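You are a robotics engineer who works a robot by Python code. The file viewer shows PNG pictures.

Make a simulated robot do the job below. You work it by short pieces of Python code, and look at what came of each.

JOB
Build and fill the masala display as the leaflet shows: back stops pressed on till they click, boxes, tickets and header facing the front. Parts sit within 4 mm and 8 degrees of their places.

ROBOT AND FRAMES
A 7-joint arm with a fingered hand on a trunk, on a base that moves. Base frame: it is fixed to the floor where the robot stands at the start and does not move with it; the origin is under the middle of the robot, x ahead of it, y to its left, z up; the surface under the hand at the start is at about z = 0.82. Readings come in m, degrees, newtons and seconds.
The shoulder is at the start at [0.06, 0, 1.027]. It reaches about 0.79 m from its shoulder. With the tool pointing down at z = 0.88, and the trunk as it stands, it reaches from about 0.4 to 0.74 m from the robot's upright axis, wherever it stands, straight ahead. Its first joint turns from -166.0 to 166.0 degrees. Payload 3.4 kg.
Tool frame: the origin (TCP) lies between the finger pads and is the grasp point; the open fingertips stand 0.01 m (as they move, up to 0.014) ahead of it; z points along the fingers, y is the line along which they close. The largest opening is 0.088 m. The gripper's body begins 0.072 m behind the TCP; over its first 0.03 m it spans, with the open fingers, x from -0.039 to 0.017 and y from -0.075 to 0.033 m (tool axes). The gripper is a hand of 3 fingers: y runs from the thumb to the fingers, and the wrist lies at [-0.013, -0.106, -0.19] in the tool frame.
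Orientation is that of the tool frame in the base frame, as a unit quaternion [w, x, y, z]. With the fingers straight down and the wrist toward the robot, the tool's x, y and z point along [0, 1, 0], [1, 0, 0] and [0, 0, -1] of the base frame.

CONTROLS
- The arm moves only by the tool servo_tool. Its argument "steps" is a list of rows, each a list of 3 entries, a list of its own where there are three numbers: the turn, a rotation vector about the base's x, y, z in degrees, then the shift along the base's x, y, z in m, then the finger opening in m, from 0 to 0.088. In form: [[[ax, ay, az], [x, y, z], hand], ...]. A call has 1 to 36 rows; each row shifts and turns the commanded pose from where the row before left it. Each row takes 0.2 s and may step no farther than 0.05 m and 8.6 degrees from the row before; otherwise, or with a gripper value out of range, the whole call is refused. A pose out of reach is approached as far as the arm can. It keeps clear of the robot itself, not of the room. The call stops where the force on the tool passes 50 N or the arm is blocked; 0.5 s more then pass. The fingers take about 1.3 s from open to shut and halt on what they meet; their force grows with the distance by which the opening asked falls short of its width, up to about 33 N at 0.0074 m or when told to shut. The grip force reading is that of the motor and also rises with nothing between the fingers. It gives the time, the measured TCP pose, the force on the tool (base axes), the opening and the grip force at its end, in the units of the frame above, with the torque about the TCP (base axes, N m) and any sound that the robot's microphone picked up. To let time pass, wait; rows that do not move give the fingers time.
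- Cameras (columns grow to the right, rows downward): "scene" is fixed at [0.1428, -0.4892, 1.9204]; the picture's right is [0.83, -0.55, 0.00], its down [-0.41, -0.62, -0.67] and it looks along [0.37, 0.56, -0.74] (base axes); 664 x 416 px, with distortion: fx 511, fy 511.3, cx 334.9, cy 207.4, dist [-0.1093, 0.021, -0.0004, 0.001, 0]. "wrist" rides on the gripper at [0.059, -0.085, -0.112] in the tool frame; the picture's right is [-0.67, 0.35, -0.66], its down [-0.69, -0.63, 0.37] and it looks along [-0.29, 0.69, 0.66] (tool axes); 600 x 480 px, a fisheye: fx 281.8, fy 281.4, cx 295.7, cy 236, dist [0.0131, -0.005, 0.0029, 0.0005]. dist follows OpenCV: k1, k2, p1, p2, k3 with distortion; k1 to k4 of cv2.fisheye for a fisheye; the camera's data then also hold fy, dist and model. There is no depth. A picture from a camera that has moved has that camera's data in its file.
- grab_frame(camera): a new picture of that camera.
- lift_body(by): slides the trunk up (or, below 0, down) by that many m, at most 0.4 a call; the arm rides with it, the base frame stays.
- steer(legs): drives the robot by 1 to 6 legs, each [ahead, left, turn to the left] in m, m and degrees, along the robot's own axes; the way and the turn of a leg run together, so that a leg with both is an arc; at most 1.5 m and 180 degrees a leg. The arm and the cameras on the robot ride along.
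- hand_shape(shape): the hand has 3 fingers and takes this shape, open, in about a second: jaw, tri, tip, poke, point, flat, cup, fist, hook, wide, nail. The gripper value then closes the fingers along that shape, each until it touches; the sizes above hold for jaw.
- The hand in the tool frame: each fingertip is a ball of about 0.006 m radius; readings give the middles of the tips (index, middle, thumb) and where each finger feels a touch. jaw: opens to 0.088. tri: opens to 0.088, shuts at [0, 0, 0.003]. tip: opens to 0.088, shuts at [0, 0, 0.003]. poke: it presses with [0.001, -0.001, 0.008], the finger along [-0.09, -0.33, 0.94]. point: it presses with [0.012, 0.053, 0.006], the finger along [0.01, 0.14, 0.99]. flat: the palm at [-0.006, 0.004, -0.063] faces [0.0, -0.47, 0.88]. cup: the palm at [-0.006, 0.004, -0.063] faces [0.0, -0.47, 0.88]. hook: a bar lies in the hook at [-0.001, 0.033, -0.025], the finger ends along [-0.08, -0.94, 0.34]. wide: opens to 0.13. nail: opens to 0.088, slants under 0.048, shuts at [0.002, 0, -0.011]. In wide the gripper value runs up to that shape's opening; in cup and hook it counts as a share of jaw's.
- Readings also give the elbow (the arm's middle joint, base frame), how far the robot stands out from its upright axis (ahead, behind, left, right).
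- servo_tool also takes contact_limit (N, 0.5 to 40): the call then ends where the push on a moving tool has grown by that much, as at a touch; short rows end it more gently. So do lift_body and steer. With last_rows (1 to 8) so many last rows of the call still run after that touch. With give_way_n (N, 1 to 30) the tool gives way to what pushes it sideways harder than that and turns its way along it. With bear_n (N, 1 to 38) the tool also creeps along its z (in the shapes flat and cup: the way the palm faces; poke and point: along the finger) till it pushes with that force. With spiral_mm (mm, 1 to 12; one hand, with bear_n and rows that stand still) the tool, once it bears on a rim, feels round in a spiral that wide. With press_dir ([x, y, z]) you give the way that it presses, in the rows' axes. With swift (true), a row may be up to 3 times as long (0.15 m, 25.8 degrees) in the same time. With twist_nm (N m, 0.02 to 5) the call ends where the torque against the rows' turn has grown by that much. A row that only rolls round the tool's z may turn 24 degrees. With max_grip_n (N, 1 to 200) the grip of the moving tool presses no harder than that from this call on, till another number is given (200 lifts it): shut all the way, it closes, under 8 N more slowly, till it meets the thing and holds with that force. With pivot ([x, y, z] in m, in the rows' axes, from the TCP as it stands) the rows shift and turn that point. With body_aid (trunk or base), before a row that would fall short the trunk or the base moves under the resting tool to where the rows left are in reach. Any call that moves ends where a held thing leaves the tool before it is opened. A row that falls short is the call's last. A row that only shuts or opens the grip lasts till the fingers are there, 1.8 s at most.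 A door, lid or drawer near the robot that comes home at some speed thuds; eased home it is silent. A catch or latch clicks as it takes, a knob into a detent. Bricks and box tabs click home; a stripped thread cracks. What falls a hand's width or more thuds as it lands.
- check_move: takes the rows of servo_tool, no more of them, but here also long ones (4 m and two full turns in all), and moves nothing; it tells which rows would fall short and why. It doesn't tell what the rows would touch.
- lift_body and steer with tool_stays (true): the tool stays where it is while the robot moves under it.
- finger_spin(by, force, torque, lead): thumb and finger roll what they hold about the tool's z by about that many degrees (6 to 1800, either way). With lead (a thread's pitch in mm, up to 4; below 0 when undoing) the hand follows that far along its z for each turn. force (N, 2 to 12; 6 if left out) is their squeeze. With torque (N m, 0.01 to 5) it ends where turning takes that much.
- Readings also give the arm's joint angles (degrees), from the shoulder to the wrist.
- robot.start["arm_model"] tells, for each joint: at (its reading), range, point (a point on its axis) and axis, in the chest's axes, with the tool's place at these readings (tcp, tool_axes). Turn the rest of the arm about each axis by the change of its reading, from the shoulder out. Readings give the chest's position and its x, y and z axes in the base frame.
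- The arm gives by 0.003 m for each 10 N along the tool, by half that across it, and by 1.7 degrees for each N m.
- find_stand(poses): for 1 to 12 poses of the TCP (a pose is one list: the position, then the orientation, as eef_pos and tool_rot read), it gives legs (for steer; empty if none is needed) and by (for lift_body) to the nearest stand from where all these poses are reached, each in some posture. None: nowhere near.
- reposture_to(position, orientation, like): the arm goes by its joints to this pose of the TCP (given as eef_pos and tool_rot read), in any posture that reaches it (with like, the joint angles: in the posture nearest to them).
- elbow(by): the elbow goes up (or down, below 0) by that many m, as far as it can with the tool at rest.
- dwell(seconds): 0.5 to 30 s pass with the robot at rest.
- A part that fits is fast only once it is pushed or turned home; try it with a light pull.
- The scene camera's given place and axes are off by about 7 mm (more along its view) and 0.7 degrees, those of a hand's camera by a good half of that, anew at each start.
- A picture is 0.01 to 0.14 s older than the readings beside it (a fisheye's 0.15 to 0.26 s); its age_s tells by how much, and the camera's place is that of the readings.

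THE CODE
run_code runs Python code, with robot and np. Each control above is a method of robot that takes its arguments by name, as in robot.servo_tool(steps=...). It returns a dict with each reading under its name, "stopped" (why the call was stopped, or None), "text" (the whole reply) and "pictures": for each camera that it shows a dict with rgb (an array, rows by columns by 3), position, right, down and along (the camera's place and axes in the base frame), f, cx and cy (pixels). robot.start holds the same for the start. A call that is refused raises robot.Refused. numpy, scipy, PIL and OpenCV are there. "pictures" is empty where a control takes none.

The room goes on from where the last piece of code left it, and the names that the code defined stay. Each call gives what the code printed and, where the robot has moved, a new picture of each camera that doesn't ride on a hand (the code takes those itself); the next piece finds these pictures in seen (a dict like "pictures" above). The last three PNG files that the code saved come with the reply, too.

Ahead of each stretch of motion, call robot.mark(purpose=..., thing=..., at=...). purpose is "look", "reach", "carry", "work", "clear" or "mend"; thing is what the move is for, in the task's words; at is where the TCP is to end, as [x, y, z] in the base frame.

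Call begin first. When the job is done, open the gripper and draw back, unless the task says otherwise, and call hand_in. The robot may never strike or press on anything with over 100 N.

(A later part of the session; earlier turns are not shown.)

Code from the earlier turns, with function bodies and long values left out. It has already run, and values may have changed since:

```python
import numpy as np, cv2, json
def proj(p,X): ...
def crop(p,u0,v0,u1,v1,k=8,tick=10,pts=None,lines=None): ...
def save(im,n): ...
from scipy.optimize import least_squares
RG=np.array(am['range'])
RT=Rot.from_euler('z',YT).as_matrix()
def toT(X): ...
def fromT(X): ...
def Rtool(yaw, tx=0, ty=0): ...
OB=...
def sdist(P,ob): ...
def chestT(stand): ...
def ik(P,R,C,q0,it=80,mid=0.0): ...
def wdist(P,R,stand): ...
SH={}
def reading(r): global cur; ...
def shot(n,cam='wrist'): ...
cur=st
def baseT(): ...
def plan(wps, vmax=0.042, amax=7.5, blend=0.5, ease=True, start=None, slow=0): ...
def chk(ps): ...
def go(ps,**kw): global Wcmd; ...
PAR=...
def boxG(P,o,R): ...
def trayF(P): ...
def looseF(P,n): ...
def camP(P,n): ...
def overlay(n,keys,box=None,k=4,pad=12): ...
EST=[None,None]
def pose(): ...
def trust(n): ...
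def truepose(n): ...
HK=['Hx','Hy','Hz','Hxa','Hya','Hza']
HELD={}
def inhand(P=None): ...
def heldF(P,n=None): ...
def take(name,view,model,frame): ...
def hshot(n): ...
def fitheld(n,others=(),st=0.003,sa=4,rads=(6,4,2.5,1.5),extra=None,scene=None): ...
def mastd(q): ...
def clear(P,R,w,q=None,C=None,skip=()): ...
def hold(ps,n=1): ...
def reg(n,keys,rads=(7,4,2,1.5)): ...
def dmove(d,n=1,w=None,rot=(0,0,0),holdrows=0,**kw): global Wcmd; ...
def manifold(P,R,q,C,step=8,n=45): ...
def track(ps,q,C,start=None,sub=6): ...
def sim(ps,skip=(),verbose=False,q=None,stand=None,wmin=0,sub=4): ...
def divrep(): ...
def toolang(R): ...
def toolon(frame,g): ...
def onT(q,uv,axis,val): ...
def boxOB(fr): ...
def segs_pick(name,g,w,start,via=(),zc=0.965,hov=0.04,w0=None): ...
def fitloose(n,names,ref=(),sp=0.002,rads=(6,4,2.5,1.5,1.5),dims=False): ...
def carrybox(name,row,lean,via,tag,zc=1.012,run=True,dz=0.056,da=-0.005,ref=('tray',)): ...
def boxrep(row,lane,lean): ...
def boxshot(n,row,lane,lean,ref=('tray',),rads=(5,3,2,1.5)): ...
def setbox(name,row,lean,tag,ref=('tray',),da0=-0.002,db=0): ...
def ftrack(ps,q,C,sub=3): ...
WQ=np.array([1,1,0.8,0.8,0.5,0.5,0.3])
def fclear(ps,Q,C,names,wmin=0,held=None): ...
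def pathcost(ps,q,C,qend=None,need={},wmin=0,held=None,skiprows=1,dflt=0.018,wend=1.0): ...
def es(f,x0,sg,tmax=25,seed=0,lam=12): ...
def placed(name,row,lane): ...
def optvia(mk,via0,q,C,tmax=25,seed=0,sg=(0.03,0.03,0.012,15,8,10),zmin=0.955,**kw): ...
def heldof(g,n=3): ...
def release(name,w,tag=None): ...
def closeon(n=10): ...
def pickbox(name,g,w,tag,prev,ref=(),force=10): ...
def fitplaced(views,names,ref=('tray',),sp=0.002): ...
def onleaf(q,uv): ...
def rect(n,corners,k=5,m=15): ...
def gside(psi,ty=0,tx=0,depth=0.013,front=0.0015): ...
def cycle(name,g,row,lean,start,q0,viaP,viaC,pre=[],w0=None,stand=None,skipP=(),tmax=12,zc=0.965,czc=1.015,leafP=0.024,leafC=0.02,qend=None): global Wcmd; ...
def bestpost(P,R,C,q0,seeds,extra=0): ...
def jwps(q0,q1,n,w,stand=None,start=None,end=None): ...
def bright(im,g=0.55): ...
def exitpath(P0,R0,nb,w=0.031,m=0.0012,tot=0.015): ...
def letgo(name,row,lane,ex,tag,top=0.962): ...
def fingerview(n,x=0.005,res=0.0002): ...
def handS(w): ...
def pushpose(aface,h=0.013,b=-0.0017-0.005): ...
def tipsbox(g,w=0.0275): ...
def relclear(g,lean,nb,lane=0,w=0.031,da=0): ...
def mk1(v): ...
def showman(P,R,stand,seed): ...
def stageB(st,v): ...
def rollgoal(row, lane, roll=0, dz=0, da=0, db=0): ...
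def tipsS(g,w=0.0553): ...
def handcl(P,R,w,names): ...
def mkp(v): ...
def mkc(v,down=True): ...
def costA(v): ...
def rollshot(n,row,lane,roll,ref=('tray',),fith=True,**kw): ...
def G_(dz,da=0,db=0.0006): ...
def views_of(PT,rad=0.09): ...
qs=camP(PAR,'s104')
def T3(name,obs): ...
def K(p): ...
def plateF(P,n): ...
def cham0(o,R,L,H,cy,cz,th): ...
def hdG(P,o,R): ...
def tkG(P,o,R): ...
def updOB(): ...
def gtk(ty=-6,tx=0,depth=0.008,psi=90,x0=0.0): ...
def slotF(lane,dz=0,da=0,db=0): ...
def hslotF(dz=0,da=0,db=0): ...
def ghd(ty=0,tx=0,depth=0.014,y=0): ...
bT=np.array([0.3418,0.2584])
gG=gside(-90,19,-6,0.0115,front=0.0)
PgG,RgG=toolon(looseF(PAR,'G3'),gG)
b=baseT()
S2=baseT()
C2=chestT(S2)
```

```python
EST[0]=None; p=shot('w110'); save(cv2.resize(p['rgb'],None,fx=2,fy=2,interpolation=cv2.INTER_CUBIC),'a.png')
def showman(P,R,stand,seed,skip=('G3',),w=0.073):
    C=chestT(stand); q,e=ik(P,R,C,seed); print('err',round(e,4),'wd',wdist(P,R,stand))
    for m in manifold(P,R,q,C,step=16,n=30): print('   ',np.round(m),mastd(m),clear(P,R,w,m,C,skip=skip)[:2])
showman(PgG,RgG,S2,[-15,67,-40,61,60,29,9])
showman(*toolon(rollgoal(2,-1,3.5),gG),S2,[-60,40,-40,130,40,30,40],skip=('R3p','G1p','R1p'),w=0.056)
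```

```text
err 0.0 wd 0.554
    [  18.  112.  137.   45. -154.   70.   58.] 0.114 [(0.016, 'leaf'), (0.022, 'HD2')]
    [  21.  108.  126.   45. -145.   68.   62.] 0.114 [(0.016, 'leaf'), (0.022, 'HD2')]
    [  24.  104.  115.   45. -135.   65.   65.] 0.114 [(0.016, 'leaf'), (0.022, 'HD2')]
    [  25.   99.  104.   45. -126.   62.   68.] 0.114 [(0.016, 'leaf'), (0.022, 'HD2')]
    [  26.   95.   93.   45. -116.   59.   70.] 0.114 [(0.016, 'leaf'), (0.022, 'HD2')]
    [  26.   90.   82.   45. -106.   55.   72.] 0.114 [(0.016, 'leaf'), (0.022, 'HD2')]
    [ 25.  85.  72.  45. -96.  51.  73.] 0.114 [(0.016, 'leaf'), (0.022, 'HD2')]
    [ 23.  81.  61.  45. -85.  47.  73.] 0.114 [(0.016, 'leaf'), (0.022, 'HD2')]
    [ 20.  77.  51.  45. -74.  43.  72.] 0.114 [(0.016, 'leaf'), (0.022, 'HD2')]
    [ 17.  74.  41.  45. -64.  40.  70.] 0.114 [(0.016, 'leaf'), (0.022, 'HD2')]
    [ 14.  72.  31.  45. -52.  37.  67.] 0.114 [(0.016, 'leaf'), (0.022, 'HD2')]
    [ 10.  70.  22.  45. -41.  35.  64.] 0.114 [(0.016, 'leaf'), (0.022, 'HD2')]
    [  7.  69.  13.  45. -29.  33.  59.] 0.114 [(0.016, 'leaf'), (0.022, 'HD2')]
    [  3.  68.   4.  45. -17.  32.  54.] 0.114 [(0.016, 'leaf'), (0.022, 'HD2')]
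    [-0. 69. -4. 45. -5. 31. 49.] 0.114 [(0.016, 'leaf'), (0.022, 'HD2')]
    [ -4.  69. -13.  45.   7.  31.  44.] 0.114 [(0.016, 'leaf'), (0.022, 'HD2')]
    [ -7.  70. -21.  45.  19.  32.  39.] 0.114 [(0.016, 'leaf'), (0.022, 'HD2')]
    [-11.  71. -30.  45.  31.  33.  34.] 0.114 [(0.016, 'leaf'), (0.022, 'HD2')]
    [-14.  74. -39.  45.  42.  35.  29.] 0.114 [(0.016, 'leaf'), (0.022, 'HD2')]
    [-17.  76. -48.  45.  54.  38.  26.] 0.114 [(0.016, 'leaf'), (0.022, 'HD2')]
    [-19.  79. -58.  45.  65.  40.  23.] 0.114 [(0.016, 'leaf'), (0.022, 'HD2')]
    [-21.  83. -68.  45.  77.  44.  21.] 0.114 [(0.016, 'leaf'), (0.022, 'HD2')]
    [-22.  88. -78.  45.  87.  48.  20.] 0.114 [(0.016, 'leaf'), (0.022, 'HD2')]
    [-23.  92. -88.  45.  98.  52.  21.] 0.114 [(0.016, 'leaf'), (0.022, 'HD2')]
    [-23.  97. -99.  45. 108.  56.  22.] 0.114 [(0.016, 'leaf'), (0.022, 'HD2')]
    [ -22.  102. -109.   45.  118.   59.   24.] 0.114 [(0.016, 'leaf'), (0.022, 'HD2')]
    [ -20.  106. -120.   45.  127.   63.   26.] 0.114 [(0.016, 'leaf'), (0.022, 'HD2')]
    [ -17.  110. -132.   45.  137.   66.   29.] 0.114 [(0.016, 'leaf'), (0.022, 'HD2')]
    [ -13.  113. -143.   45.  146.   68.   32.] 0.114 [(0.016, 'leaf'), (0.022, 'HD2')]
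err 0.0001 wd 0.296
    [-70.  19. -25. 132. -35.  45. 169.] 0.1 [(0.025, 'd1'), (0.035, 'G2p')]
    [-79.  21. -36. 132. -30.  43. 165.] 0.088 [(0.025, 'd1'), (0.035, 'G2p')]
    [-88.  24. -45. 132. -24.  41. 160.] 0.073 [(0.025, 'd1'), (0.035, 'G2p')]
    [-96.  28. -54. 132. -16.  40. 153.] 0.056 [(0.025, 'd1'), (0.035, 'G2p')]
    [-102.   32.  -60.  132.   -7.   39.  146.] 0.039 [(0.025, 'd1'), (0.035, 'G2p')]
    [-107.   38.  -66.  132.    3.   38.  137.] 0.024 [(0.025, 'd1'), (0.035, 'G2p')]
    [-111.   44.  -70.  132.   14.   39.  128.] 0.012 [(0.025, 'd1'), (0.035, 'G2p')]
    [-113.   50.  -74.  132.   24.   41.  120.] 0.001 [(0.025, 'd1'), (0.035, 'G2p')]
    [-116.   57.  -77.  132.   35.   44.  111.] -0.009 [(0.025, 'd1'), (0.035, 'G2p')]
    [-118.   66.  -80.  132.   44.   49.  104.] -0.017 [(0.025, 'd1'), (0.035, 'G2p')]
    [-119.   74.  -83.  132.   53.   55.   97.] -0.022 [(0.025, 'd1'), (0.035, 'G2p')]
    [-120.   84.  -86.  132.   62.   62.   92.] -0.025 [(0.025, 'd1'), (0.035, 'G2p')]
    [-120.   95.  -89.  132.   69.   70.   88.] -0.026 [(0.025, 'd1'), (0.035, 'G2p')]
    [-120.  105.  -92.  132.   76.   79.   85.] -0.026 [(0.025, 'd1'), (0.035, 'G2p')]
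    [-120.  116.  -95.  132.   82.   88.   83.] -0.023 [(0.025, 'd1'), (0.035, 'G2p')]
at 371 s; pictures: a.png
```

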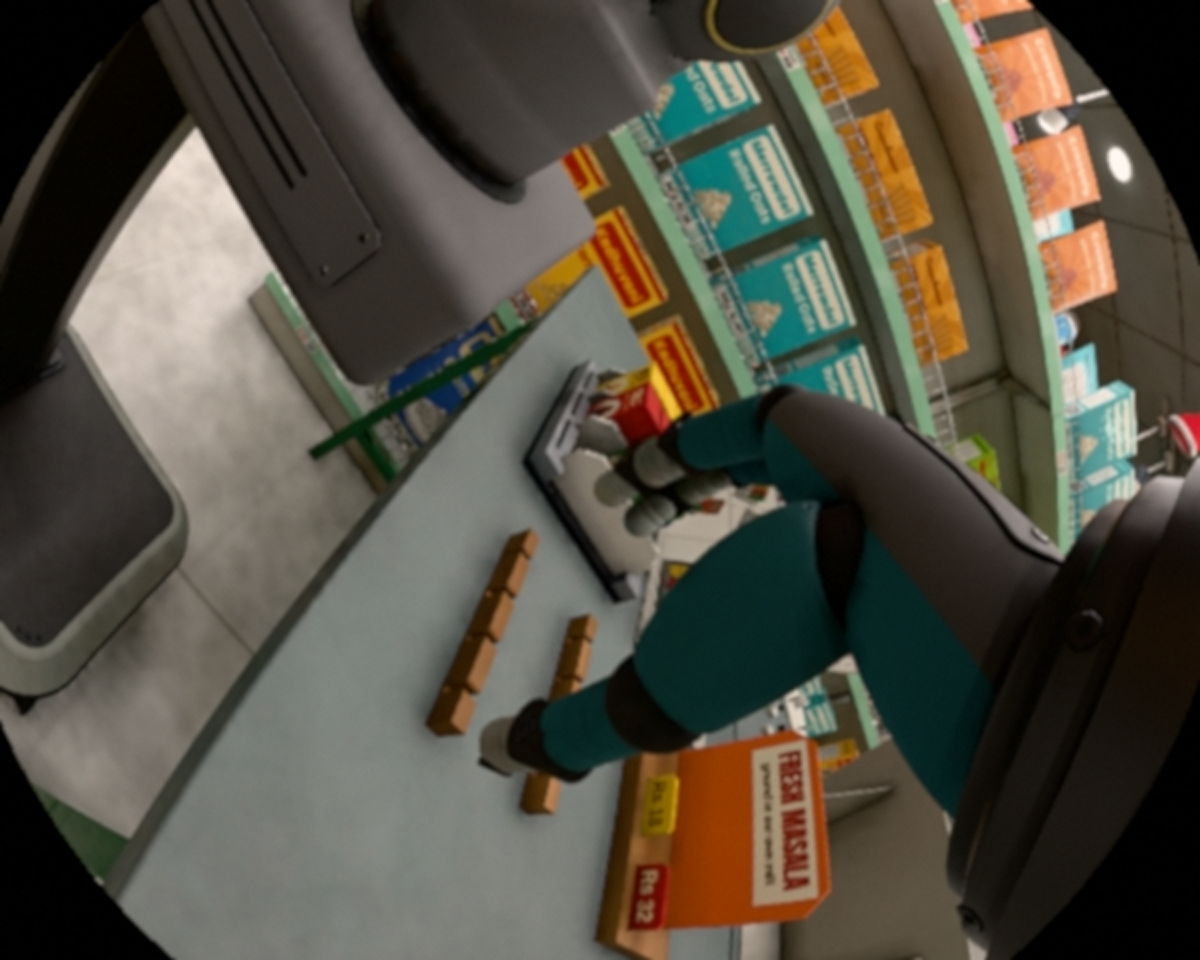

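```python
def optpath(mk,v0,q0,C,need,held=None,w=0,head=1,tail=0,tmax=40,sg=(0.02,0.02,0.008,8,4,5),qend=None,up=None,seed=0):
    v0=np.array(v0,float)
    def cost(x):
        v=[tuple(a) for a in x.reshape(-1,6)]; ps=mk(v); T_=track(ps,q0,C,sub=2); Q=np.array([t[0] for t in T_]); er=np.array([t[1] for t in T_])
        D=np.diff(np.r_[[q0],Q],axis=0)
        c=np.linalg.norm(D*WQ,axis=1).sum()+3*len(ps)+4*np.maximum(np.abs(D).max(1)-11,0).sum()+15*max(10-Q[:,1].min(),0)+8*max(Q[:,3].max()-142,0)+8*max(38-Q[:,3].min(),0)+4000*np.maximum(er-0.002,0).sum()
        lim=np.minimum(Q-RG[:,0],RG[:,1]-Q); lim[:,3]=99; c+=2*np.maximum(12-lim,0).max(0).sum()+4000*max(0.05-min(mastd(a) for a in Q),0)
        n=len(ps)-tail
        cl=fclear(ps[head:n],Q[head:n],C,list(need),w,held)
        c+=sum(12000*max(need[k]-x_,0) for k,x_ in cl.items())
        if qend is not None: c+=np.linalg.norm((Q[-1]-qend)*WQ)
        if up is not None:
            tl=np.array([np.degrees(np.arccos(np.clip((p[1]@up)[2],-1,1))) for p in ps]); c+=2*np.maximum(tl-12,0).max()
        return c
    x,fx=es(cost,v0.ravel(),np.tile(sg,len(v0)),tmax=tmax,seed=seed); v=[tuple(float(b) for b in np.round(a,3)) for a in x.reshape(-1,6)]; print(v); return v
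q0=np.array(cur['joint angles']); P0,R0=pose(); wG=0.0733
Ph=PgG+[0,0,0.045]
def mkp(v):
    wps=[(fromT(x[:3]),Rtool(*x[3:]),wG) for x in v]+[(Ph,RgG,wG)]
    return plan(wps,vmax=0.038,amax=7.5,blend=0.5,start=(P0,R0),slow=1)
vP=optpath(mkp,[(0.68,-0.27,1.0,40,5,5),(0.84,-0.20,1.035,-15,-3,15),(0.945,-0.155,1.0,-38,-6,19)],q0,C2,dict(leaf=0.025,HD=0.025,HD2=0.025,G3=0.012,TG=0.03,TY=0.03,TR=0.03),w=wG,tmax=50)
qh=sim(mkp(vP),verbose=True); qg=sim(plan([(PgG,RgG,wG)],vmax=0.008,start=(Ph,RgG)),q=qh)
```

```text
es 504 697 -> 580 s 0.1
[(0.648, -0.345, 0.983, 49.864, -5.784, 14.392), (0.867, -0.194, 1.029, -8.605, -15.39, 25.911), (0.943, -0.183, 0.985, -33.227, -11.146, 18.692)]
[ 0.497 -0.32   0.971] [ 118.   48.   67.  112.   -2.   81. -138.] 0.0001 [(0.131, 'table'), (0.271, 'railF')]
[ 0.52  -0.324  0.973] [ 113.   47.   65.  110.   -0.   78. -130.] 0.0002 [(0.134, 'table'), (0.271, 'railF')]
[ 0.543 -0.328  0.975] [ 108.   45.   63.  107.    1.   75. -122.] 0.0 [(0.138, 'table'), (0.249, 'TR')]
[ 0.566 -0.331  0.977] [ 102.   45.   61.  104.    2.   73. -113.] 0.0 [(0.142, 'table'), (0.225, 'TR')]
[ 0.589 -0.335  0.978] [  95.   44.   58.   99.    2.   72. -104.] 0.0 [(0.146, 'table'), (0.202, 'TR')]
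[ 0.611 -0.339  0.98 ] [ 89.  44.  55.  95.   1.  71. -95.] 0.0 [(0.15, 'table'), (0.18, 'TR')]
[ 0.634 -0.342  0.982] [ 82.  45.  52.  89.  -0.  72. -86.] 0.0 [(0.149, 'table'), (0.159, 'TR')]
[ 0.66  -0.336  0.986] [ 76.  46.  49.  84.   0.  71. -77.] 0.0 [(0.141, 'TR'), (0.143, 'HD2')]
[ 0.688 -0.317  0.991] [ 71.  46.  48.  83.   2.  68. -67.] 0.0002 [(0.112, 'HD2'), (0.119, 'HD')]
[ 0.717 -0.298  0.997] [ 67.  46.  47.  81.   3.  65. -58.] 0.0002 [(0.085, 'HD2'), (0.092, 'HD')]
[ 0.745 -0.278  1.003] [ 61.  46.  45.  78.   4.  62. -48.] 0.0 [(0.059, 'HD2'), (0.07, 'HD')]
[ 0.774 -0.258  1.009] [ 56.  47.  43.  75.   5.  60. -39.] 0.0 [(0.038, 'HD2'), (0.051, 'HD')]
[ 0.803 -0.238  1.015] [ 50.  47.  41.  71.   4.  57. -28.] 0.0 [(0.025, 'HD2'), (0.044, 'HD')]
[ 0.831 -0.219  1.022] [ 43.  48.  38.  66.   4.  56. -18.] 0.0 [(0.034, 'HD2'), (0.051, 'HD')]
[ 0.859 -0.2    1.026] [37. 50. 34. 61.  3. 55. -7.] 0.0 [(0.053, 'HD2'), (0.067, 'HD')]
[ 0.883 -0.192  1.02 ] [31. 51. 30. 58.  0. 52.  2.] 0.0 [(0.05, 'HD2'), (0.069, 'HD')]
[ 0.903 -0.189  1.008] [26. 52. 25. 56. -2. 48. 12.] 0.0 [(0.038, 'HD2'), (0.057, 'HD')]
[ 0.924 -0.186  0.996] [20. 55. 19. 52. -5. 45. 22.] 0.0 [(0.037, 'HD2'), (0.052, 'HD')]
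[ 0.943 -0.178  0.981] [14. 58. 13. 48. -9. 43. 32.] 0.0 [(0.047, 'HD2'), (0.048, 'leaf')]
[ 0.955 -0.163  0.965] [  9.  60.   9.  47. -11.  40.  41.] 0.0 [(0.021, 'leaf'), (0.047, 'G3')]
[ 0.963 -0.151  0.953] [  6.  62.   6.  47. -12.  38.  46.] 0.0002 [(0.003, 'leaf'), (0.034, 'G3')]
[ 0.968 -0.143  0.945] [  4.  63.   4.  46. -13.  37.  50.] 0.0001 [(-0.004, 'leaf'), (0.028, 'G3')]
[ 0.97  -0.14   0.942] [  3.  64.   3.  45. -14.  36.  52.] 0.0001 [(-0.004, 'leaf'), (0.025, 'G3')]
sim rows 23 err 0.0002 q [  3.  64.   3.  45. -14.  36.  52.] mast 0.114 lim j7 34 dq 11 min|q6| 36 min|q2| 44 clear [(-0.004, 'leaf'), (0.025, 'G3'), (0.025, 'HD2'), (0.044, 'HD')]
sim rows 8 err 0.0 q [  2.  68.   2.  45. -14.  32.  53.] mast 0.114 lim j4 43 dq 1 min|q6| 32 min|q2| 64 clear [(-0.003, 'leaf'), (0.004, 'G3'), (0.022, 'HD2')]
at 371 s; pictures: none, as the robot has not moved
```

```python
xb=looseF(PAR,'G3')[1][:,0]; yb=looseF(PAR,'G3')[1][:,1]
def parts(P,R,w,ob):
    S=handS(w); X=P+S[:,:3]@R.T; d=sdist(X,OB[ob])-S[:,3]; i=d.argmin(); return round(float(d[i]),3),np.round(S[i],3).tolist(),np.round(toT(X[i]),3).tolist()
print(parts(PgG,RgG,wG,'leaf'),parts(PgG,RgG,wG,'HD2'))
for tx,ty in ((-6,19),(-9,20),(-9,23)):
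    g=gside(-90,ty,tx,0.012,front=0.002); P,R=toolon(looseF(PAR,'G3'),g); print(tx,ty,tipsS(g),wdist(P,R,S2))
    for dx,dz in ((0,0),(0.01,0.005),(0.02,0.012),(0.03,0.02),(0.04,0.035),(0.05,0.05)):
        Q_=P-xb*dx+[0,0,dz]; print('    ',dx,dz,handcl(Q_,R,wG,['leaf','HD2','G3']))
a=camP(PAR,'s104'); c,Rl,h=OB['leaf']; cs=[c+Rl@(h*[i,j,0]) for i in (-1,1) for j in (-1,1)]; print([np.round(toT(x),3) for x in cs])
save(crop(a,380,110,470,230,8,10,lines=[(cs[0],cs[1]),(cs[1],cs[3]),(cs[3],cs[2]),(cs[2],cs[0])]),'a.png')
```

```text
(0.016, [0.059, -0.085, -0.112, 0.022], [0.925, -0.08, 1.03]) (0.022, [-0.013, -0.06, -0.128, 0.043], [0.899, -0.153, 1.019])
-6 19 [13.6 18.1  7.6] 0.553
     0 0 {'leaf': 15.9, 'HD2': 20.9, 'G3': 3.7}
     0.01 0.005 {'leaf': 12.6, 'HD2': 20.8, 'G3': 5.2}
     0.02 0.012 {'leaf': 12.1, 'HD2': 23.6, 'G3': 9.2}
     0.03 0.02 {'leaf': 15.3, 'HD2': 28.4, 'G3': 13.0}
     0.04 0.035 {'leaf': 21.6, 'HD2': 41.2, 'G3': 26.5}
     0.05 0.05 {'leaf': 30.3, 'HD2': 37.2, 'G3': 42.9}
-9 20 [15.1 19.9  6. ] 0.558
     0 0 {'leaf': 19.3, 'HD2': 24.2, 'G3': 3.3}
     0.01 0.005 {'leaf': 17.5, 'HD2': 23.9, 'G3': 5.6}
     0.02 0.012 {'leaf': 18.2, 'HD2': 26.2, 'G3': 8.9}
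     0.03 0.02 {'leaf': 22.0, 'HD2': 30.7, 'G3': 11.9}
     0.04 0.035 {'leaf': 28.3, 'HD2': 43.1, 'G3': 24.6}
     0.05 0.05 {'leaf': 36.8, 'HD2': 37.3, 'G3': 40.9}
-9 23 [14.6 20.1  6. ] 0.552
     0 0 {'leaf': 18.9, 'HD2': 19.0, 'G3': 3.3}
     0.01 0.005 {'leaf': 19.0, 'HD2': 18.8, 'G3': 5.6}
     0.02 0.012 {'leaf': 21.7, 'HD2': 21.4, 'G3': 8.9}
     0.03 0.02 {'leaf': 26.9, 'HD2': 26.3, 'G3': 11.9}
     0.04 0.035 {'leaf': 34.3, 'HD2': 39.0, 'G3': 24.7}
     0.05 0.05 {'leaf': 43.2, 'HD2': 36.6, 'G3': 41.1}
[array([0.8  , 0.363, 0.823]), array([0.947, 0.349, 1.088]), array([ 0.764, -0.056,  0.821]), array([ 0.911, -0.07 ,  1.086])]
at 371 s; pictures: a.png
```

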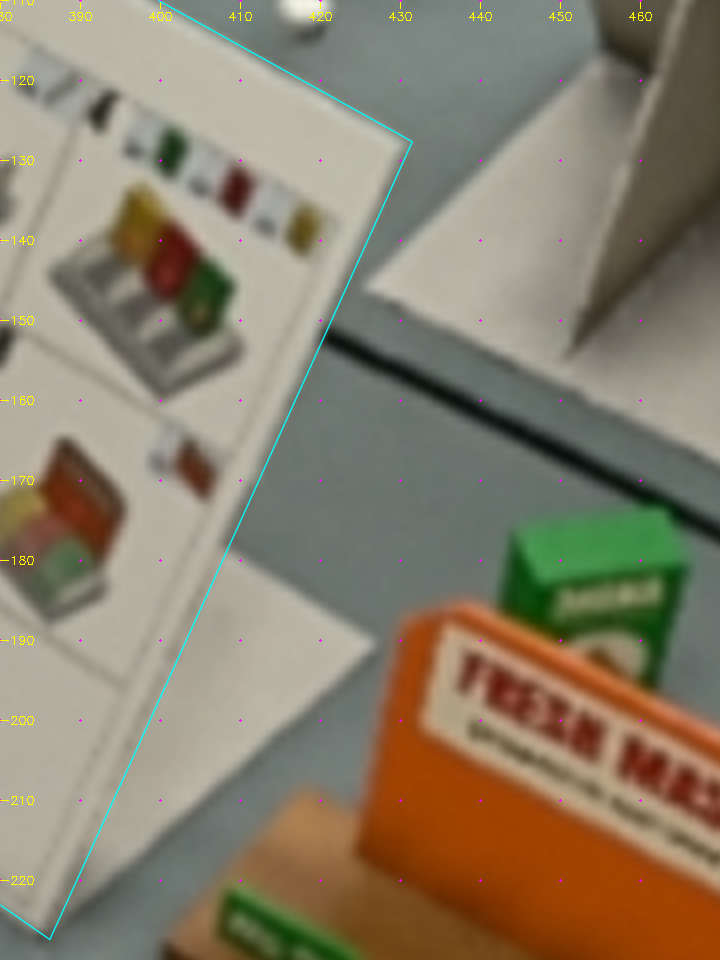

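```python
gG=gside(-90,22,-8.5,0.0125,front=0.002); PgG,RgG=toolon(looseF(PAR,'G3'),gG); print(tipsS(gG),wdist(PgG,RgG,S2))
Ph=PgG-xb*0.036+[0,0,0.028]
def mkp(v):
    wps=[(fromT(x[:3]),Rtool(*x[3:]),wG) for x in v]+[(Ph,RgG,wG)]
    return plan(wps,vmax=0.038,amax=7.5,blend=0.5,start=(P0,R0),slow=1)
vP=optpath(mkp,[(0.66,-0.30,0.99,45,0,8),(0.85,-0.21,1.03,-10,-10,20),(0.925,-0.19,0.975,-35,-9,22)],q0,C2,dict(leaf=0.022,HD=0.025,HD2=0.025,G3=0.012,TG=0.03,TY=0.03,TR=0.03),w=wG,tmax=40)
qh=sim(mkp(vP),verbose=True); qg=sim(plan([(PgG-xb*0.012+[0,0,0.006],RgG,wG),(PgG,RgG,wG)],vmax=0.008,start=(Ph,RgG)),q=qh)
ROLL=3.5
def carryG(Ps,Rs,hv,pl):
    dn=[(a,b,0.0553) for a,b,c in plan([(pl[0],pl[1],0.0553)],vmax=0.015,start=hv)]
    def mk(v,down=True):
        wps=[(Ps+[0,0,0.008]-xb*0.006,Rs,0.0),(Ps+[0,0,0.03]-xb*0.035,Rs,0.0)]+[(fromT(x[:3]),Rtool(*x[3:]),0.0) for x in v]+[(hv[0]+fromT([-0.008,-0.012,0.03]),hv[1],0.0),(hv[0],hv[1],0.0)]
        return plan(wps,vmax=0.034,amax=7.0,blend=0.4,start=(Ps,Rs),slow=1)+(dn if down else [])
    return mk,len(dn)
hv=toolon(rollgoal(2,-1,ROLL,dz=0.044,da=-0.003),gG); pl=toolon(rollgoal(2,-1,ROLL),gG)
mk,nd=carryG(PgG,RgG,hv,pl)
needC=dict(leaf=0.018,HD=0.018,HD2=0.018,G1p=0.008,G2p=0.015,R3p=0.008,TG=0.03,d1=0.008)
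vC=optpath(mk,[(0.925,-0.195,1.03,-40,-9,22),(0.85,-0.18,1.075,-50,-9,18),(0.68,-0.09,1.01,-75,-9,18)],qg,C2,needC,held=heldof(gG),w=0.0553,tail=nd+3,tmax=50,up=gG[1].T@np.array([0,0,1.]))
svG=OB.pop('G3'); q=sim(mk(vC),q=qg,wmin=0.0553,verbose=True); OB['G3']=svG
```

```text
[15.  20.3  6.7] 0.553
es 276 294 -> 216 s 0.15
[(0.672, -0.336, 0.984, 43.963, -5.725, 14.344), (0.858, -0.222, 1.039, -5.149, -10.602, 21.958), (0.931, -0.179, 0.982, -30.643, -11.086, 24.258)]
[ 0.498 -0.319  0.971] [ 118.   48.   67.  112.   -2.   81. -138.] 0.0001 [(0.131, 'table'), (0.27, 'railF')]
[ 0.522 -0.322  0.973] [ 113.   47.   65.  110.    0.   77. -130.] 0.0002 [(0.134, 'table'), (0.269, 'railF')]
[ 0.547 -0.324  0.975] [ 108.   46.   64.  108.    2.   74. -122.] 0.0002 [(0.137, 'table'), (0.246, 'TR')]
[ 0.571 -0.326  0.977] [ 103.   45.   62.  105.    3.   72. -113.] 0.0 [(0.141, 'table'), (0.22, 'TR')]
[ 0.595 -0.329  0.978] [  96.   44.   59.  101.    4.   70. -105.] 0.0 [(0.144, 'table'), (0.196, 'TR')]
[ 0.619 -0.331  0.98 ] [ 90.  44.  56.  97.   3.  68. -95.] 0.0 [(0.149, 'table'), (0.174, 'TR')]
[ 0.643 -0.333  0.982] [ 83.  45.  53.  91.   2.  68. -86.] 0.0 [(0.151, 'table'), (0.153, 'TR')]
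[ 0.668 -0.333  0.984] [ 76.  46.  50.  86.   2.  68. -76.] 0.0 [(0.134, 'TR'), (0.135, 'HD2')]
[ 0.695 -0.322  0.991] [ 71.  46.  48.  83.   2.  66. -67.] 0.0 [(0.107, 'HD2'), (0.111, 'HD')]
[ 0.724 -0.304  0.999] [ 67.  45.  47.  81.   4.  62. -58.] 0.0 [(0.079, 'HD2'), (0.087, 'HD')]
[ 0.752 -0.287  1.008] [ 62.  45.  45.  79.   5.  59. -49.] 0.0 [(0.056, 'HD2'), (0.067, 'HD')]
[ 0.781 -0.269  1.016] [ 56.  45.  43.  76.   5.  56. -39.] 0.0 [(0.038, 'HD2'), (0.054, 'HD')]
[ 0.81  -0.252  1.025] [ 50.  45.  40.  72.   5.  54. -28.] 0.0 [(0.036, 'HD2'), (0.055, 'HD')]
[ 0.838 -0.234  1.033] [ 44.  46.  36.  68.   3.  53. -17.] 0.0 [(0.049, 'HD2'), (0.067, 'HD')]
[ 0.864 -0.218  1.032] [38. 47. 33. 64.  2. 50. -7.] 0.0 [(0.063, 'HD2'), (0.077, 'HD')]
[ 0.886 -0.205  1.017] [32. 48. 29. 63.  1. 45.  2.] 0.0 [(0.044, 'HD2'), (0.063, 'HD')]
[ 0.908 -0.193  1.   ] [27. 50. 24. 61. -1. 40. 13.] 0.0 [(0.03, 'HD2'), (0.048, 'HD')]
[ 0.927 -0.181  0.98 ] [21. 53. 18. 59. -3. 36. 23.] 0.0 [(0.03, 'HD2'), (0.041, 'HD')]
[ 0.937 -0.175  0.958] [16. 55. 13. 59. -4. 32. 32.] 0.0 [(0.035, 'HD2'), (0.04, 'HD')]
[ 0.941 -0.172  0.94 ] [12. 56.  9. 59. -6. 30. 38.] 0.0 [(0.029, 'G3'), (0.036, 'leaf')]
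[ 0.944 -0.17   0.929] [10. 58.  6. 59. -6. 28. 41.] 0.0001 [(0.021, 'G3'), (0.031, 'leaf')]
[ 0.946 -0.169  0.924] [ 9. 58.  5. 59. -7. 28. 43.] 0.0001 [(0.018, 'G3'), (0.028, 'leaf')]
sim rows 22 err 0.0002 q [ 9. 58.  5. 59. -7. 28. 43.] mast 0.114 lim j7 34 dq 11 min|q6| 28 min|q2| 44 clear [(0.018, 'G3'), (0.028, 'leaf'), (0.03, 'HD2'), (0.04, 'HD')]
sim rows 8 err 0.0001 q [ 4. 68.  3. 46. -7. 31. 47.] mast 0.114 lim j4 44 dq 2 min|q6| 28 min|q2| 59 clear [(0.003, 'G3'), (0.018, 'leaf'), (0.019, 'HD2')]
es 348 870 -> 438 s 0.2
[(0.963, -0.186, 1.027, -59.564, -7.723, 29.7), (0.829, -0.095, 1.095, -74.757, -1.551, 15.367), (0.633, -0.003, 1.052, -101.849, -1.448, 19.388)]
[ 0.96  -0.151  0.908] [ 6. 64.  4. 51. -7. 30. 45.] 0.0002 [(0.016, 'leaf'), (0.025, 'HD2')]
[ 0.949 -0.168  0.932] [ 8. 58.  4. 58. -6. 28. 45.] 0.0002 [(0.026, 'leaf'), (0.041, 'HD2')]
[ 0.952 -0.175  0.963] [ 6. 54.  0. 60. -6. 29. 52.] 0.0002 [(0.033, 'leaf'), (0.062, 'HD2')]
[ 0.958 -0.18   0.995] [ 3. 51. -4. 59. -6. 31. 60.] 0.0 [(0.05, 'leaf'), (0.078, 'HD2')]
[ 0.958 -0.182  1.024] [-0. 49. -9. 60. -7. 33. 68.] 0.0 [(0.07, 'leaf'), (0.094, 'HD2')]
[ 0.937 -0.169  1.04 ] [ -7.  43. -14.  66. -10.  36.  76.] 0.0 [(0.066, 'leaf'), (0.09, 'HD2')]
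[ 0.912 -0.151  1.053] [-14.  39. -19.  71. -14.  40.  83.] 0.0 [(0.045, 'leaf'), (0.089, 'HD2')]
[ 0.887 -0.134  1.066] [-21.  35. -23.  75. -18.  45.  90.] 0.0 [(0.033, 'leaf'), (0.089, 'HD2')]
[ 0.862 -0.117  1.079] [-27.  32. -25.  78. -22.  51.  95.] 0.0 [(0.042, 'leaf'), (0.095, 'HD2')]
[ 0.836 -0.1    1.09 ] [-33.  29. -27.  79. -25.  58. 101.] 0.0002 [(0.065, 'leaf'), (0.108, 'HD2')]
[ 0.808 -0.085  1.09 ] [-39.  26. -28.  84. -28.  62. 108.] 0.0 [(0.085, 'leaf'), (0.117, 'HD2')]
[ 0.778 -0.071  1.084] [-44.  22. -29.  91. -31.  64. 117.] 0.0 [(0.102, 'leaf'), (0.127, 'HD2')]
[ 0.749 -0.057  1.077] [-49.  19. -29.  96. -33.  67. 126.] 0.0 [(0.123, 'leaf'), (0.144, 'HD2')]
[ 0.72  -0.044  1.071] [-53.  17. -29. 100. -34.  70. 134.] 0.0 [(0.146, 'leaf'), (0.157, 'G2p')]
[ 0.69  -0.03   1.065] [-57.  15. -28. 104. -34.  74. 143.] 0.0002 [(0.143, 'G2p'), (0.149, 'R2p')]
[ 0.661 -0.016  1.058] [-61.  13. -26. 107. -33.  77. 151.] 0.0002 [(0.133, 'G2p'), (0.134, 'G1p')]
[ 0.633 -0.005  1.048] [-64.  11. -25. 111. -32.  78. 157.] 0.0002 [(0.12, 'G1p'), (0.121, 'G2p')]
[ 0.611 -0.005  1.025] [-66.   6. -24. 121. -34.  71. 162.] 0.0 [(0.096, 'G1p'), (0.102, 'G2p')]
[ 0.59  -0.006  0.999] [-67.   1. -23. 131. -38.  63. 166.] 0.0 [(0.072, 'G1p'), (0.082, 'R3p')]
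[ 0.579 -0.005  0.98 ] [-68.   0. -22. 137. -40.  57. 169.] 0.0 [(0.056, 'G1p'), (0.063, 'R3p')]
[ 0.579 -0.     0.965] [-68.   3. -22. 137. -40.  53. 171.] 0.0001 [(0.041, 'G1p'), (0.049, 'R3p')]
[0.581 0.003 0.956] [-71.   6. -26. 136. -40.  51. 171.] 0.0002 [(0.032, 'G1p'), (0.039, 'R3p')]
[0.583 0.005 0.952] [-74.   7. -28. 136. -39.  50. 171.] 0.0002 [(0.027, 'G1p'), (0.034, 'R3p')]
[0.583 0.005 0.944] [-78.   9. -32. 136. -38.  48. 171.] 0.0002 [(0.02, 'G1p'), (0.027, 'R3p')]
[0.584 0.005 0.929] [-81.  13. -36. 136. -37.  44. 171.] 0.0002 [(0.01, 'G1p'), (0.013, 'R3p')]
[0.585 0.005 0.914] [-82.  18. -37. 136. -35.  40. 171.] 0.0002 [(0.004, 'R3p'), (0.009, 'G1p')]
[0.586 0.005 0.908] [-82.  19. -38. 136. -34.  39. 171.] 0.0001 [(0.004, 'R3p'), (0.009, 'G1p')]
sim rows 27 err 0.0002 q [-82.  19. -38. 136. -34.  39. 171.] mast 0.085 lim j7 1 dq 10 min|q6| 28 min|q2| 0 clear [(0.004, 'R3p'), (0.009, 'G1p'), (0.015, 'R1p'), (0.016, 'leaf')]
at 371 s; pictures: none, as the robot has not moved
```

```python
ps=mkp(vP); t=chk(ps)
if 'every row is in reach' in t:
    robot.mark(purpose='reach',thing='green box (front row)',at=[float(x) for x in PgG])
    go(hold(ps,2)); shot('w111'); save(overlay('w111',['G3','leaf','HD'],(0,0,600,480),2),'a.png')
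    print(clear(*pose(),wG,np.array(cur['joint angles']),C2))
```

```text
check: every row is in reach
fingertips at the last pose, as now bent (base frame): [[0.993, 0.12, 0.918], [0.988, 0.107, 0.911], [0.912, 0.143, 0.928]]
t 376.6 stop None T [ 0.9456 -0.1685  0.9235] F [-0.2, 1.0, -0.3] M [0.02, -0.02, 0.05] w 0.0731 g 0.0 q [7.8, 57.6, 3.2, 60.0, -4.0, 27.0, 41.6]
    mean force: [-0.25, -0.1, -0.01] | joints allow a turn about the tool's z of: [30.0, -70.0]
   off aim mm [ 0.1  0.4 -0.2] deg [-0.03 -0.07 -0.06]
[(0.018, 'G3'), (0.028, 'leaf'), (0.033, 'HD2')]
at 377 s; pictures: scene, a.png
```

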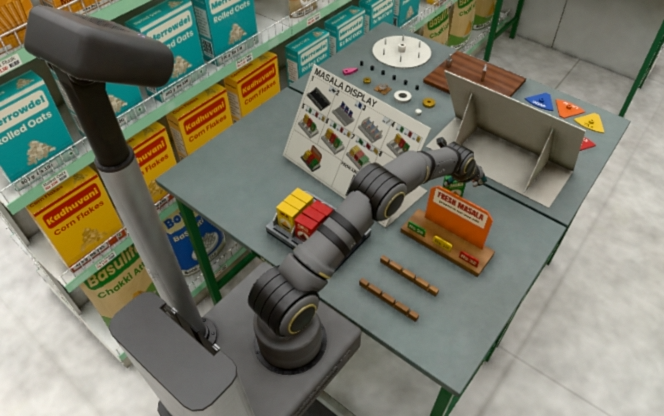

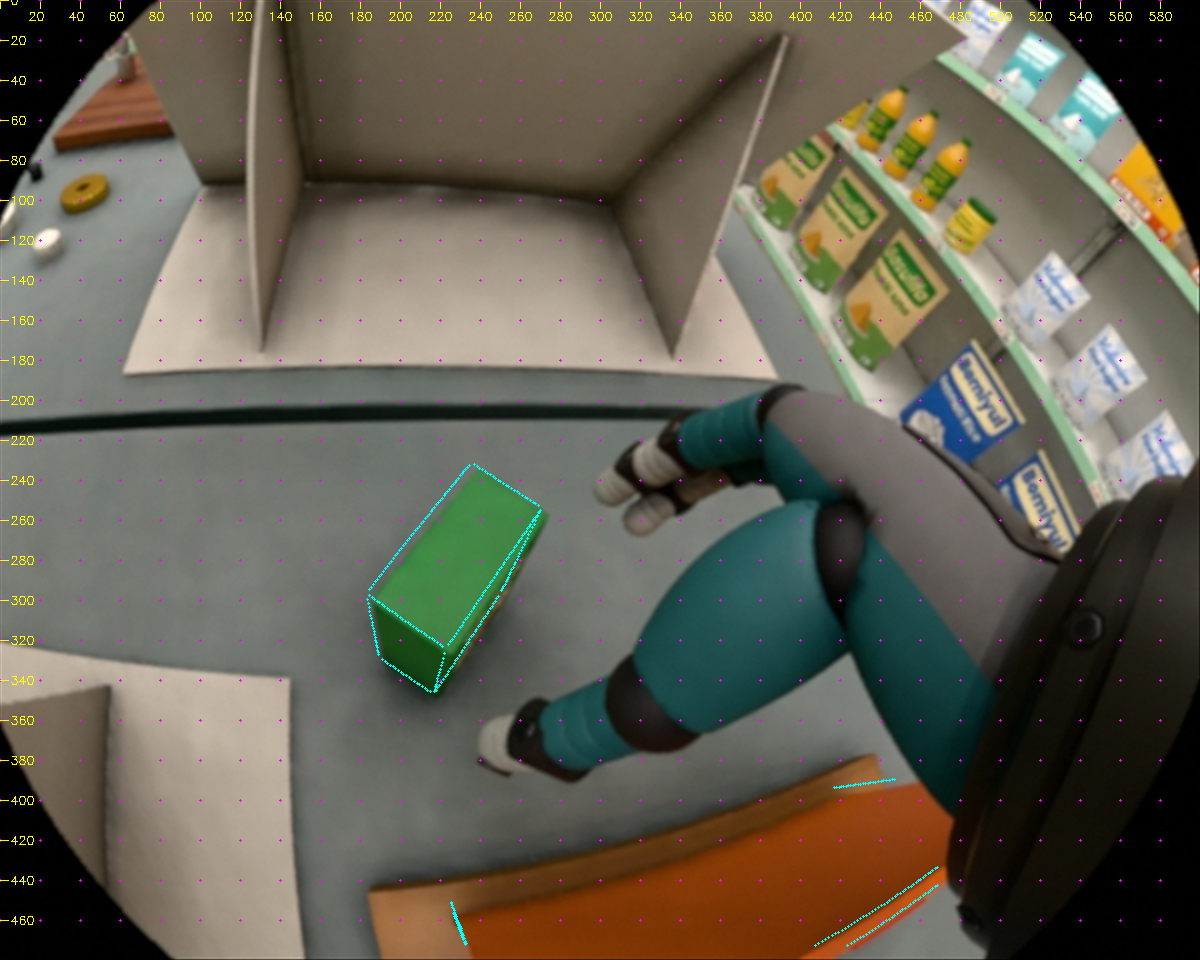

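```python
fitloose('w111',['G3'],sp=0.004,rads=(7,5,3,2,1.5)); trust('w111')
save(overlay('w111',['G3']),'b.png')
xb=looseF(PAR,'G3')[1][:,0]; PgG,RgG=toolon(looseF(PAR,'G3'),gG)
ps=plan([(PgG-xb*0.013+[0,0,0.007],RgG,wG),(PgG,RgG,wG)],vmax=0.006,blend=0.3); sim(ps)
go(hold(ps,2),contact_limit=2.5)
shot('w112a'); reg('w112a',['G3'],rads=(5,3,2,1.5)); P,R=truepose('w112a'); o,Rb=looseF(PAR,'G3'); d=((P-o)@Rb-gG[0])*1000; print('TCP off plan in box frame',np.round(d,1), tipsS(((P-o)@Rb,Rb.T@R)))
save(overlay('w112a',['G3','HD','HO'],(100,130,480,480),3),'a.png')
```

```text
[('w111', 149, 0.34)]
G3u=966.37(0.52)  G3v=-141.47(0.51)  G3a=48.98(0.24)
w111_0=0.05  w111_1=-0.01  w111_2=0.00  w111_3=0.03  w111_4=0.03  w111_5=-0.48
sim rows 9 err 0.0001 q [ 3. 67.  0. 48. -5. 30. 47.] mast 0.114 lim j4 46 dq 2 min|q6| 27 min|q2| 58 clear [(0.003, 'G3'), (0.017, 'leaf'), (0.018, 'HD2')]
t 379.1 stop None T [ 0.9693 -0.1437  0.8943] F [0.6, -0.1, -1.0] M [0.0, -0.03, 0.02] w 0.0731 g 0.0 q [3.5, 67.7, 0.6, 47.2, -4.2, 29.5, 46.2]
    mean force: [0.31, 0.21, 0.15] | joints allow a turn about the tool's z of: [20.0, -60.0]
   off aim mm [ 3.  -0.8 -1.4] deg [ 0.13 -0.23  0.1 ]
[('w112a', 72, 0.17)]
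w112a_0=0.07  w112a_1=-0.01  w112a_2=-0.02  w112a_3=-2.08  w112a_4=-1.10  w112a_5=-0.62
TCP off plan in box frame [-0.7 -2.2 -0.6] [15.5 20.8  7.4]
at 379 s; pictures: scene, b.png, a.png
```

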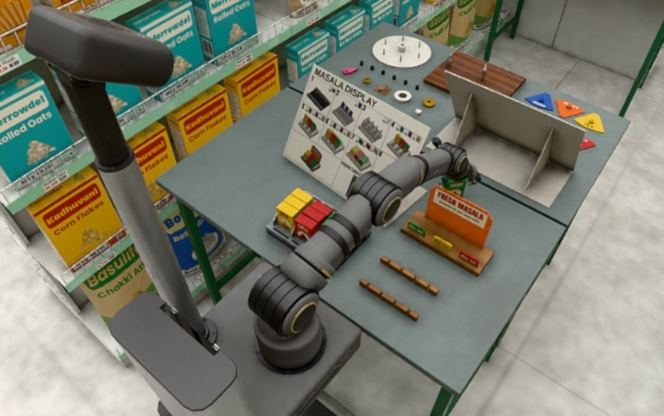

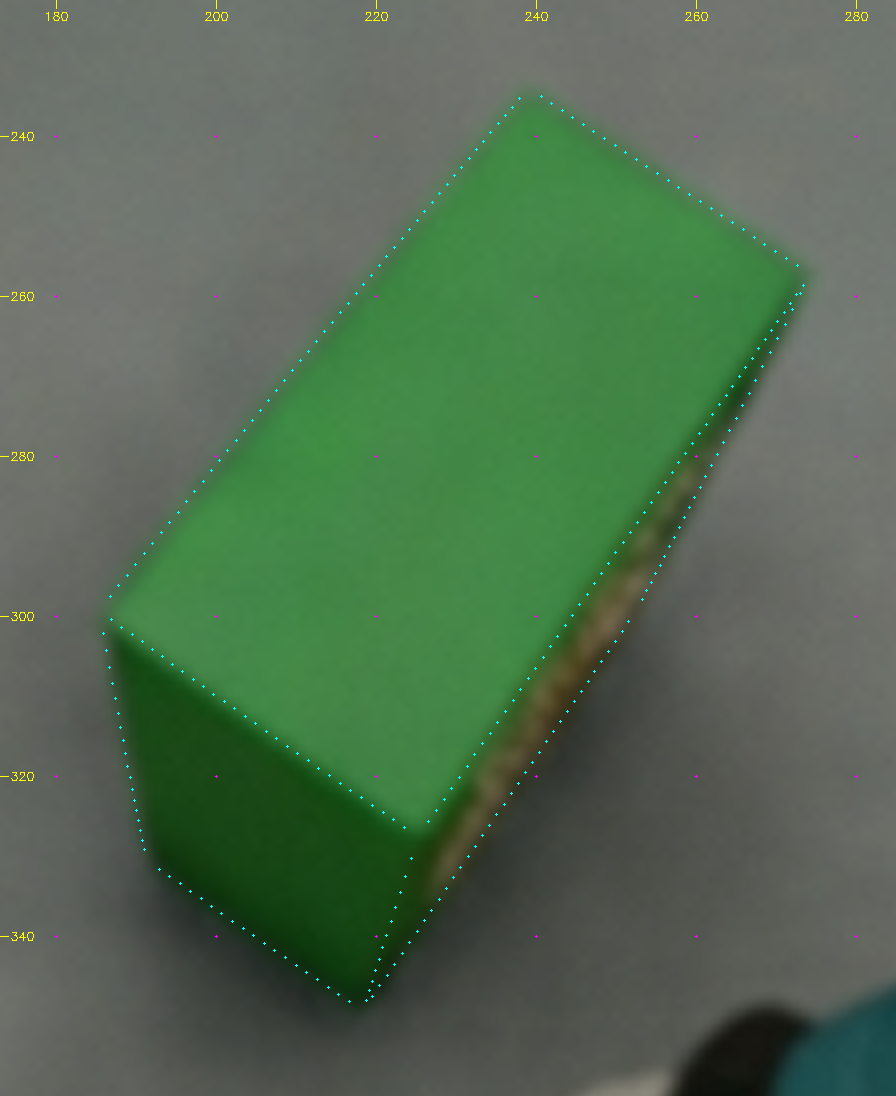

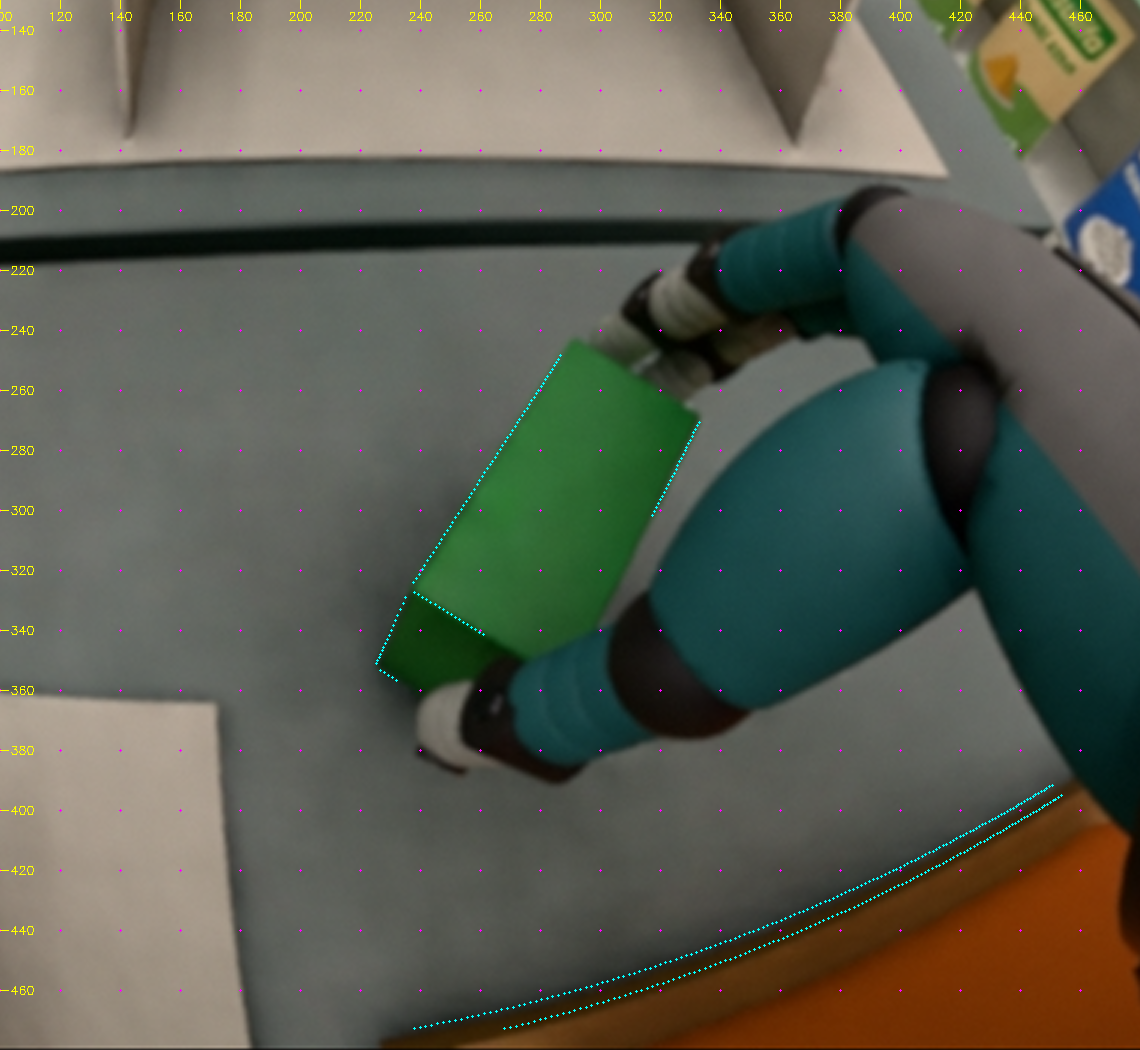

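```python
yb=Rb[:,1]
dmove(toT(yb*0.002),n=1,w=0.066,holdrows=1)
closeon(10); print(cur['fingertips']); hshot('w112b')
for i in range(6): PAR['w112b_%d'%i]=PAR['w112a_%d'%i]
take('G3','w112b',boxG,(o,Rb)); fitheld('w112b',rads=(6,4,2,1.5),st=0.001,sa=1); trust('w112b')
o_,R_=inhand(); gH=((-o_)@R_,R_.T); print('TCP in held frame',np.round(gH[0]*1000,1),np.round(gG[0]*1000,1),tipsS(gH),toolang(RT@gH[1]))
save(overlay('w112b',['H'],(200,220,360,400),6),'a.png')
```

```text
t 380.1 stop None T [ 0.9671 -0.1428  0.8949] F [0.0, 0.2, 1.0] M [0.02, -0.04, -0.04] w 0.0652 g 0.0 q [3.3, 66.9, 0.5, 48.5, -4.2, 28.9, 46.4]
    joints allow a turn about the tool's z of: [20.0, -60.0]
t 381.5 stop None T [ 0.9671 -0.1429  0.8947] F [0.3, -0.5, 0.6] M [0.01, -0.01, 0.0] w 0.0514 g 10.1 q [3.3, 66.9, 0.5, 48.5, -4.2, 28.9, 46.4]
    mean force: [-0.13, 0.24, 0.08] | touch: [[0.0047, 0.0272, 0.0043], [-0.0105, 0.0268, 0.0045], [-0.0004, -0.0289, 0.0024]] | joints allow a turn about the tool's z of: [20.0, -60.0]
[[0.0054, 0.03, 0.0027], [-0.0098, 0.0311, 0.0029], [-0.0003, -0.0342, 0.0034]]
[('w112b', 87, 0.17)]
Hx=-26.52(0.33)  Hy=10.20(0.37)  Hz=67.98(0.39)  Hxa=-0.32(0.37)  Hya=-0.10(0.21)  Hza=0.61(0.20)
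held origin T [ 0.9661 -0.1428  0.8222] rot(T) [49.58 -0.1  -0.32]
TCP in held frame [-1.4 -0.2 73.7] [-1.  -0.9 74.9] [16.3 21.6  7.8] [-90.9061  -8.7303  22.2113]
at 382 s; pictures: scene, a.png
```

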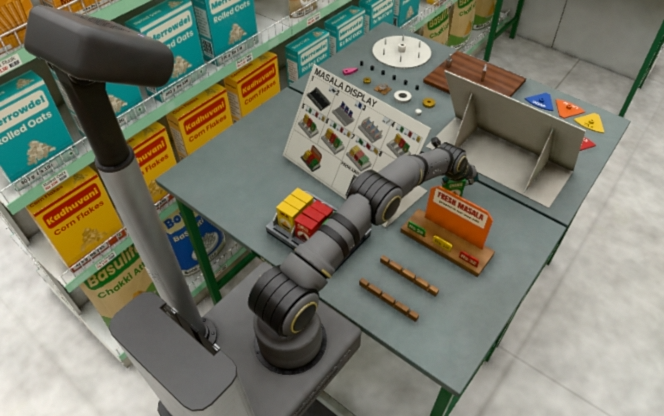

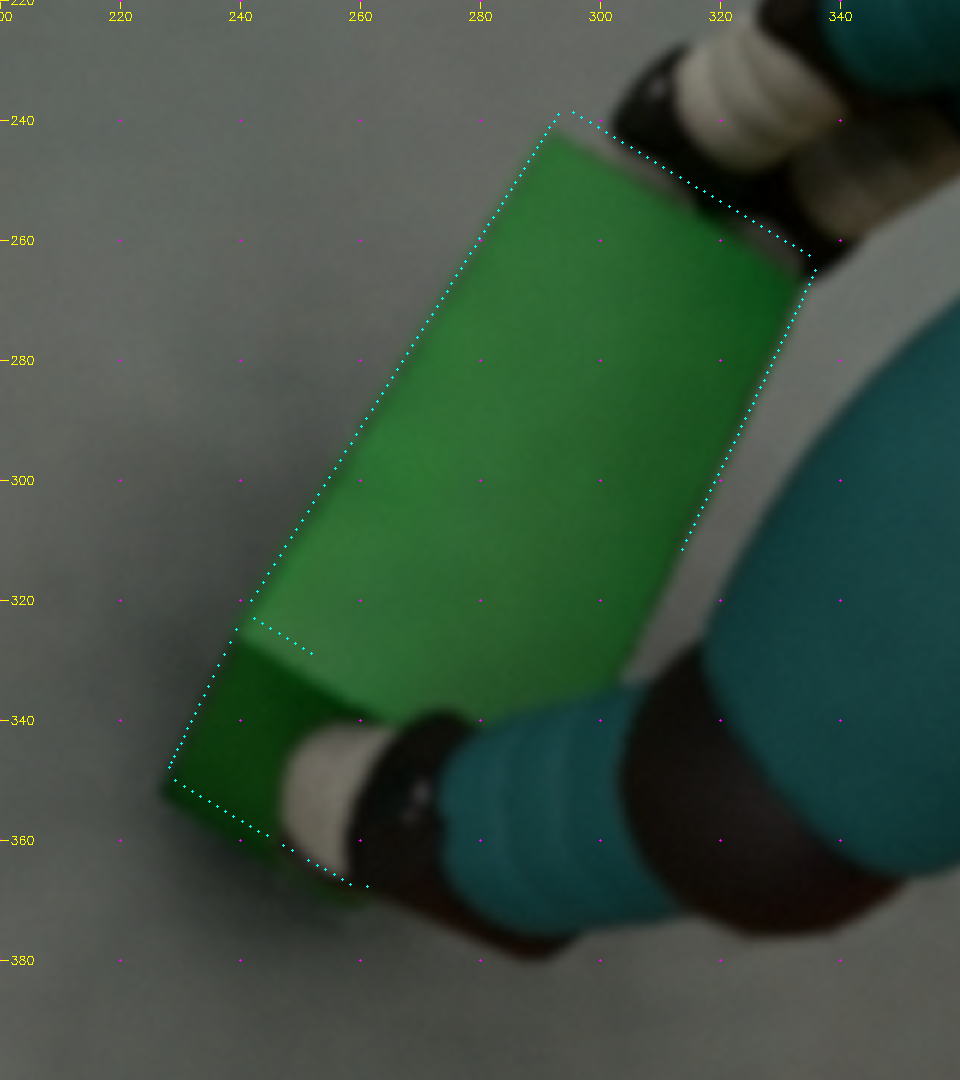

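```python
def fitcorners(n,pts,st=0.002,sa=0.7):
    q=camP(PAR,n); x0=np.array([PAR[k] for k in HK])
    def rs(x):
        P=dict(PAR); P.update(zip(HK,x)); HELD['view']=n; o,R=heldF(P)
        X=np.array([o+R@np.array(c) for c,uv in pts]); e=(proj(q,X)-np.array([uv for c,uv in pts])).ravel()/0.5
        return np.r_[e,(x[:3]-x0[:3])/st,x[3:]/np.radians(sa)]
    s=least_squares(rs,x0,x_scale=0.001); PAR.update(zip(HK,s.x)); print(np.round(s.fun,1))
bt,bw,bh=PAR['bt']/2,PAR['bw']/2,PAR['bh']
fitcorners('w112b',[((bt,-bw,bh),(291.5,241.3)),((-bt,-bw,bh),(335,266.3)),((bt,bw,bh),(239.5,326)),((bt,bw,0),(226.5,352))])
fitheld('w112b',rads=(1.5,1.5),st=0.0007,sa=0.5)
o_,R_=inhand(); gH=((-o_)@R_,R_.T); print('TCP in held frame',np.round(gH[0]*1000,1),np.round(gG[0]*1000,1),tipsS(gH),toolang(RT@gH[1]))
save(overlay('w112b',['H'],(200,220,360,400),6),'a.png')
```

```text
[ 0.8 -0.6 -0.5  0.5 -0.3 -0.1  0.2 -0.  -0.4 -0.9  0.6 -0.  -0.   1.4]
[('w112b', 107, 0.21)]
Hx=-27.27(0.25)  Hy=7.48(0.24)  Hz=68.82(0.29)  Hxa=0.36(0.19)  Hya=0.22(0.17)  Hza=0.62(0.17)
held origin T [ 0.9636 -0.1414  0.8215] rot(T) [49.59  0.22  0.37]
TCP in held frame [-1.4 -2.2 74.4] [-1.  -0.9 74.9] [15.2 20.6  7.5] [-90.6377  -7.9964  22.5422]
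at 382 s; pictures: a.png
```

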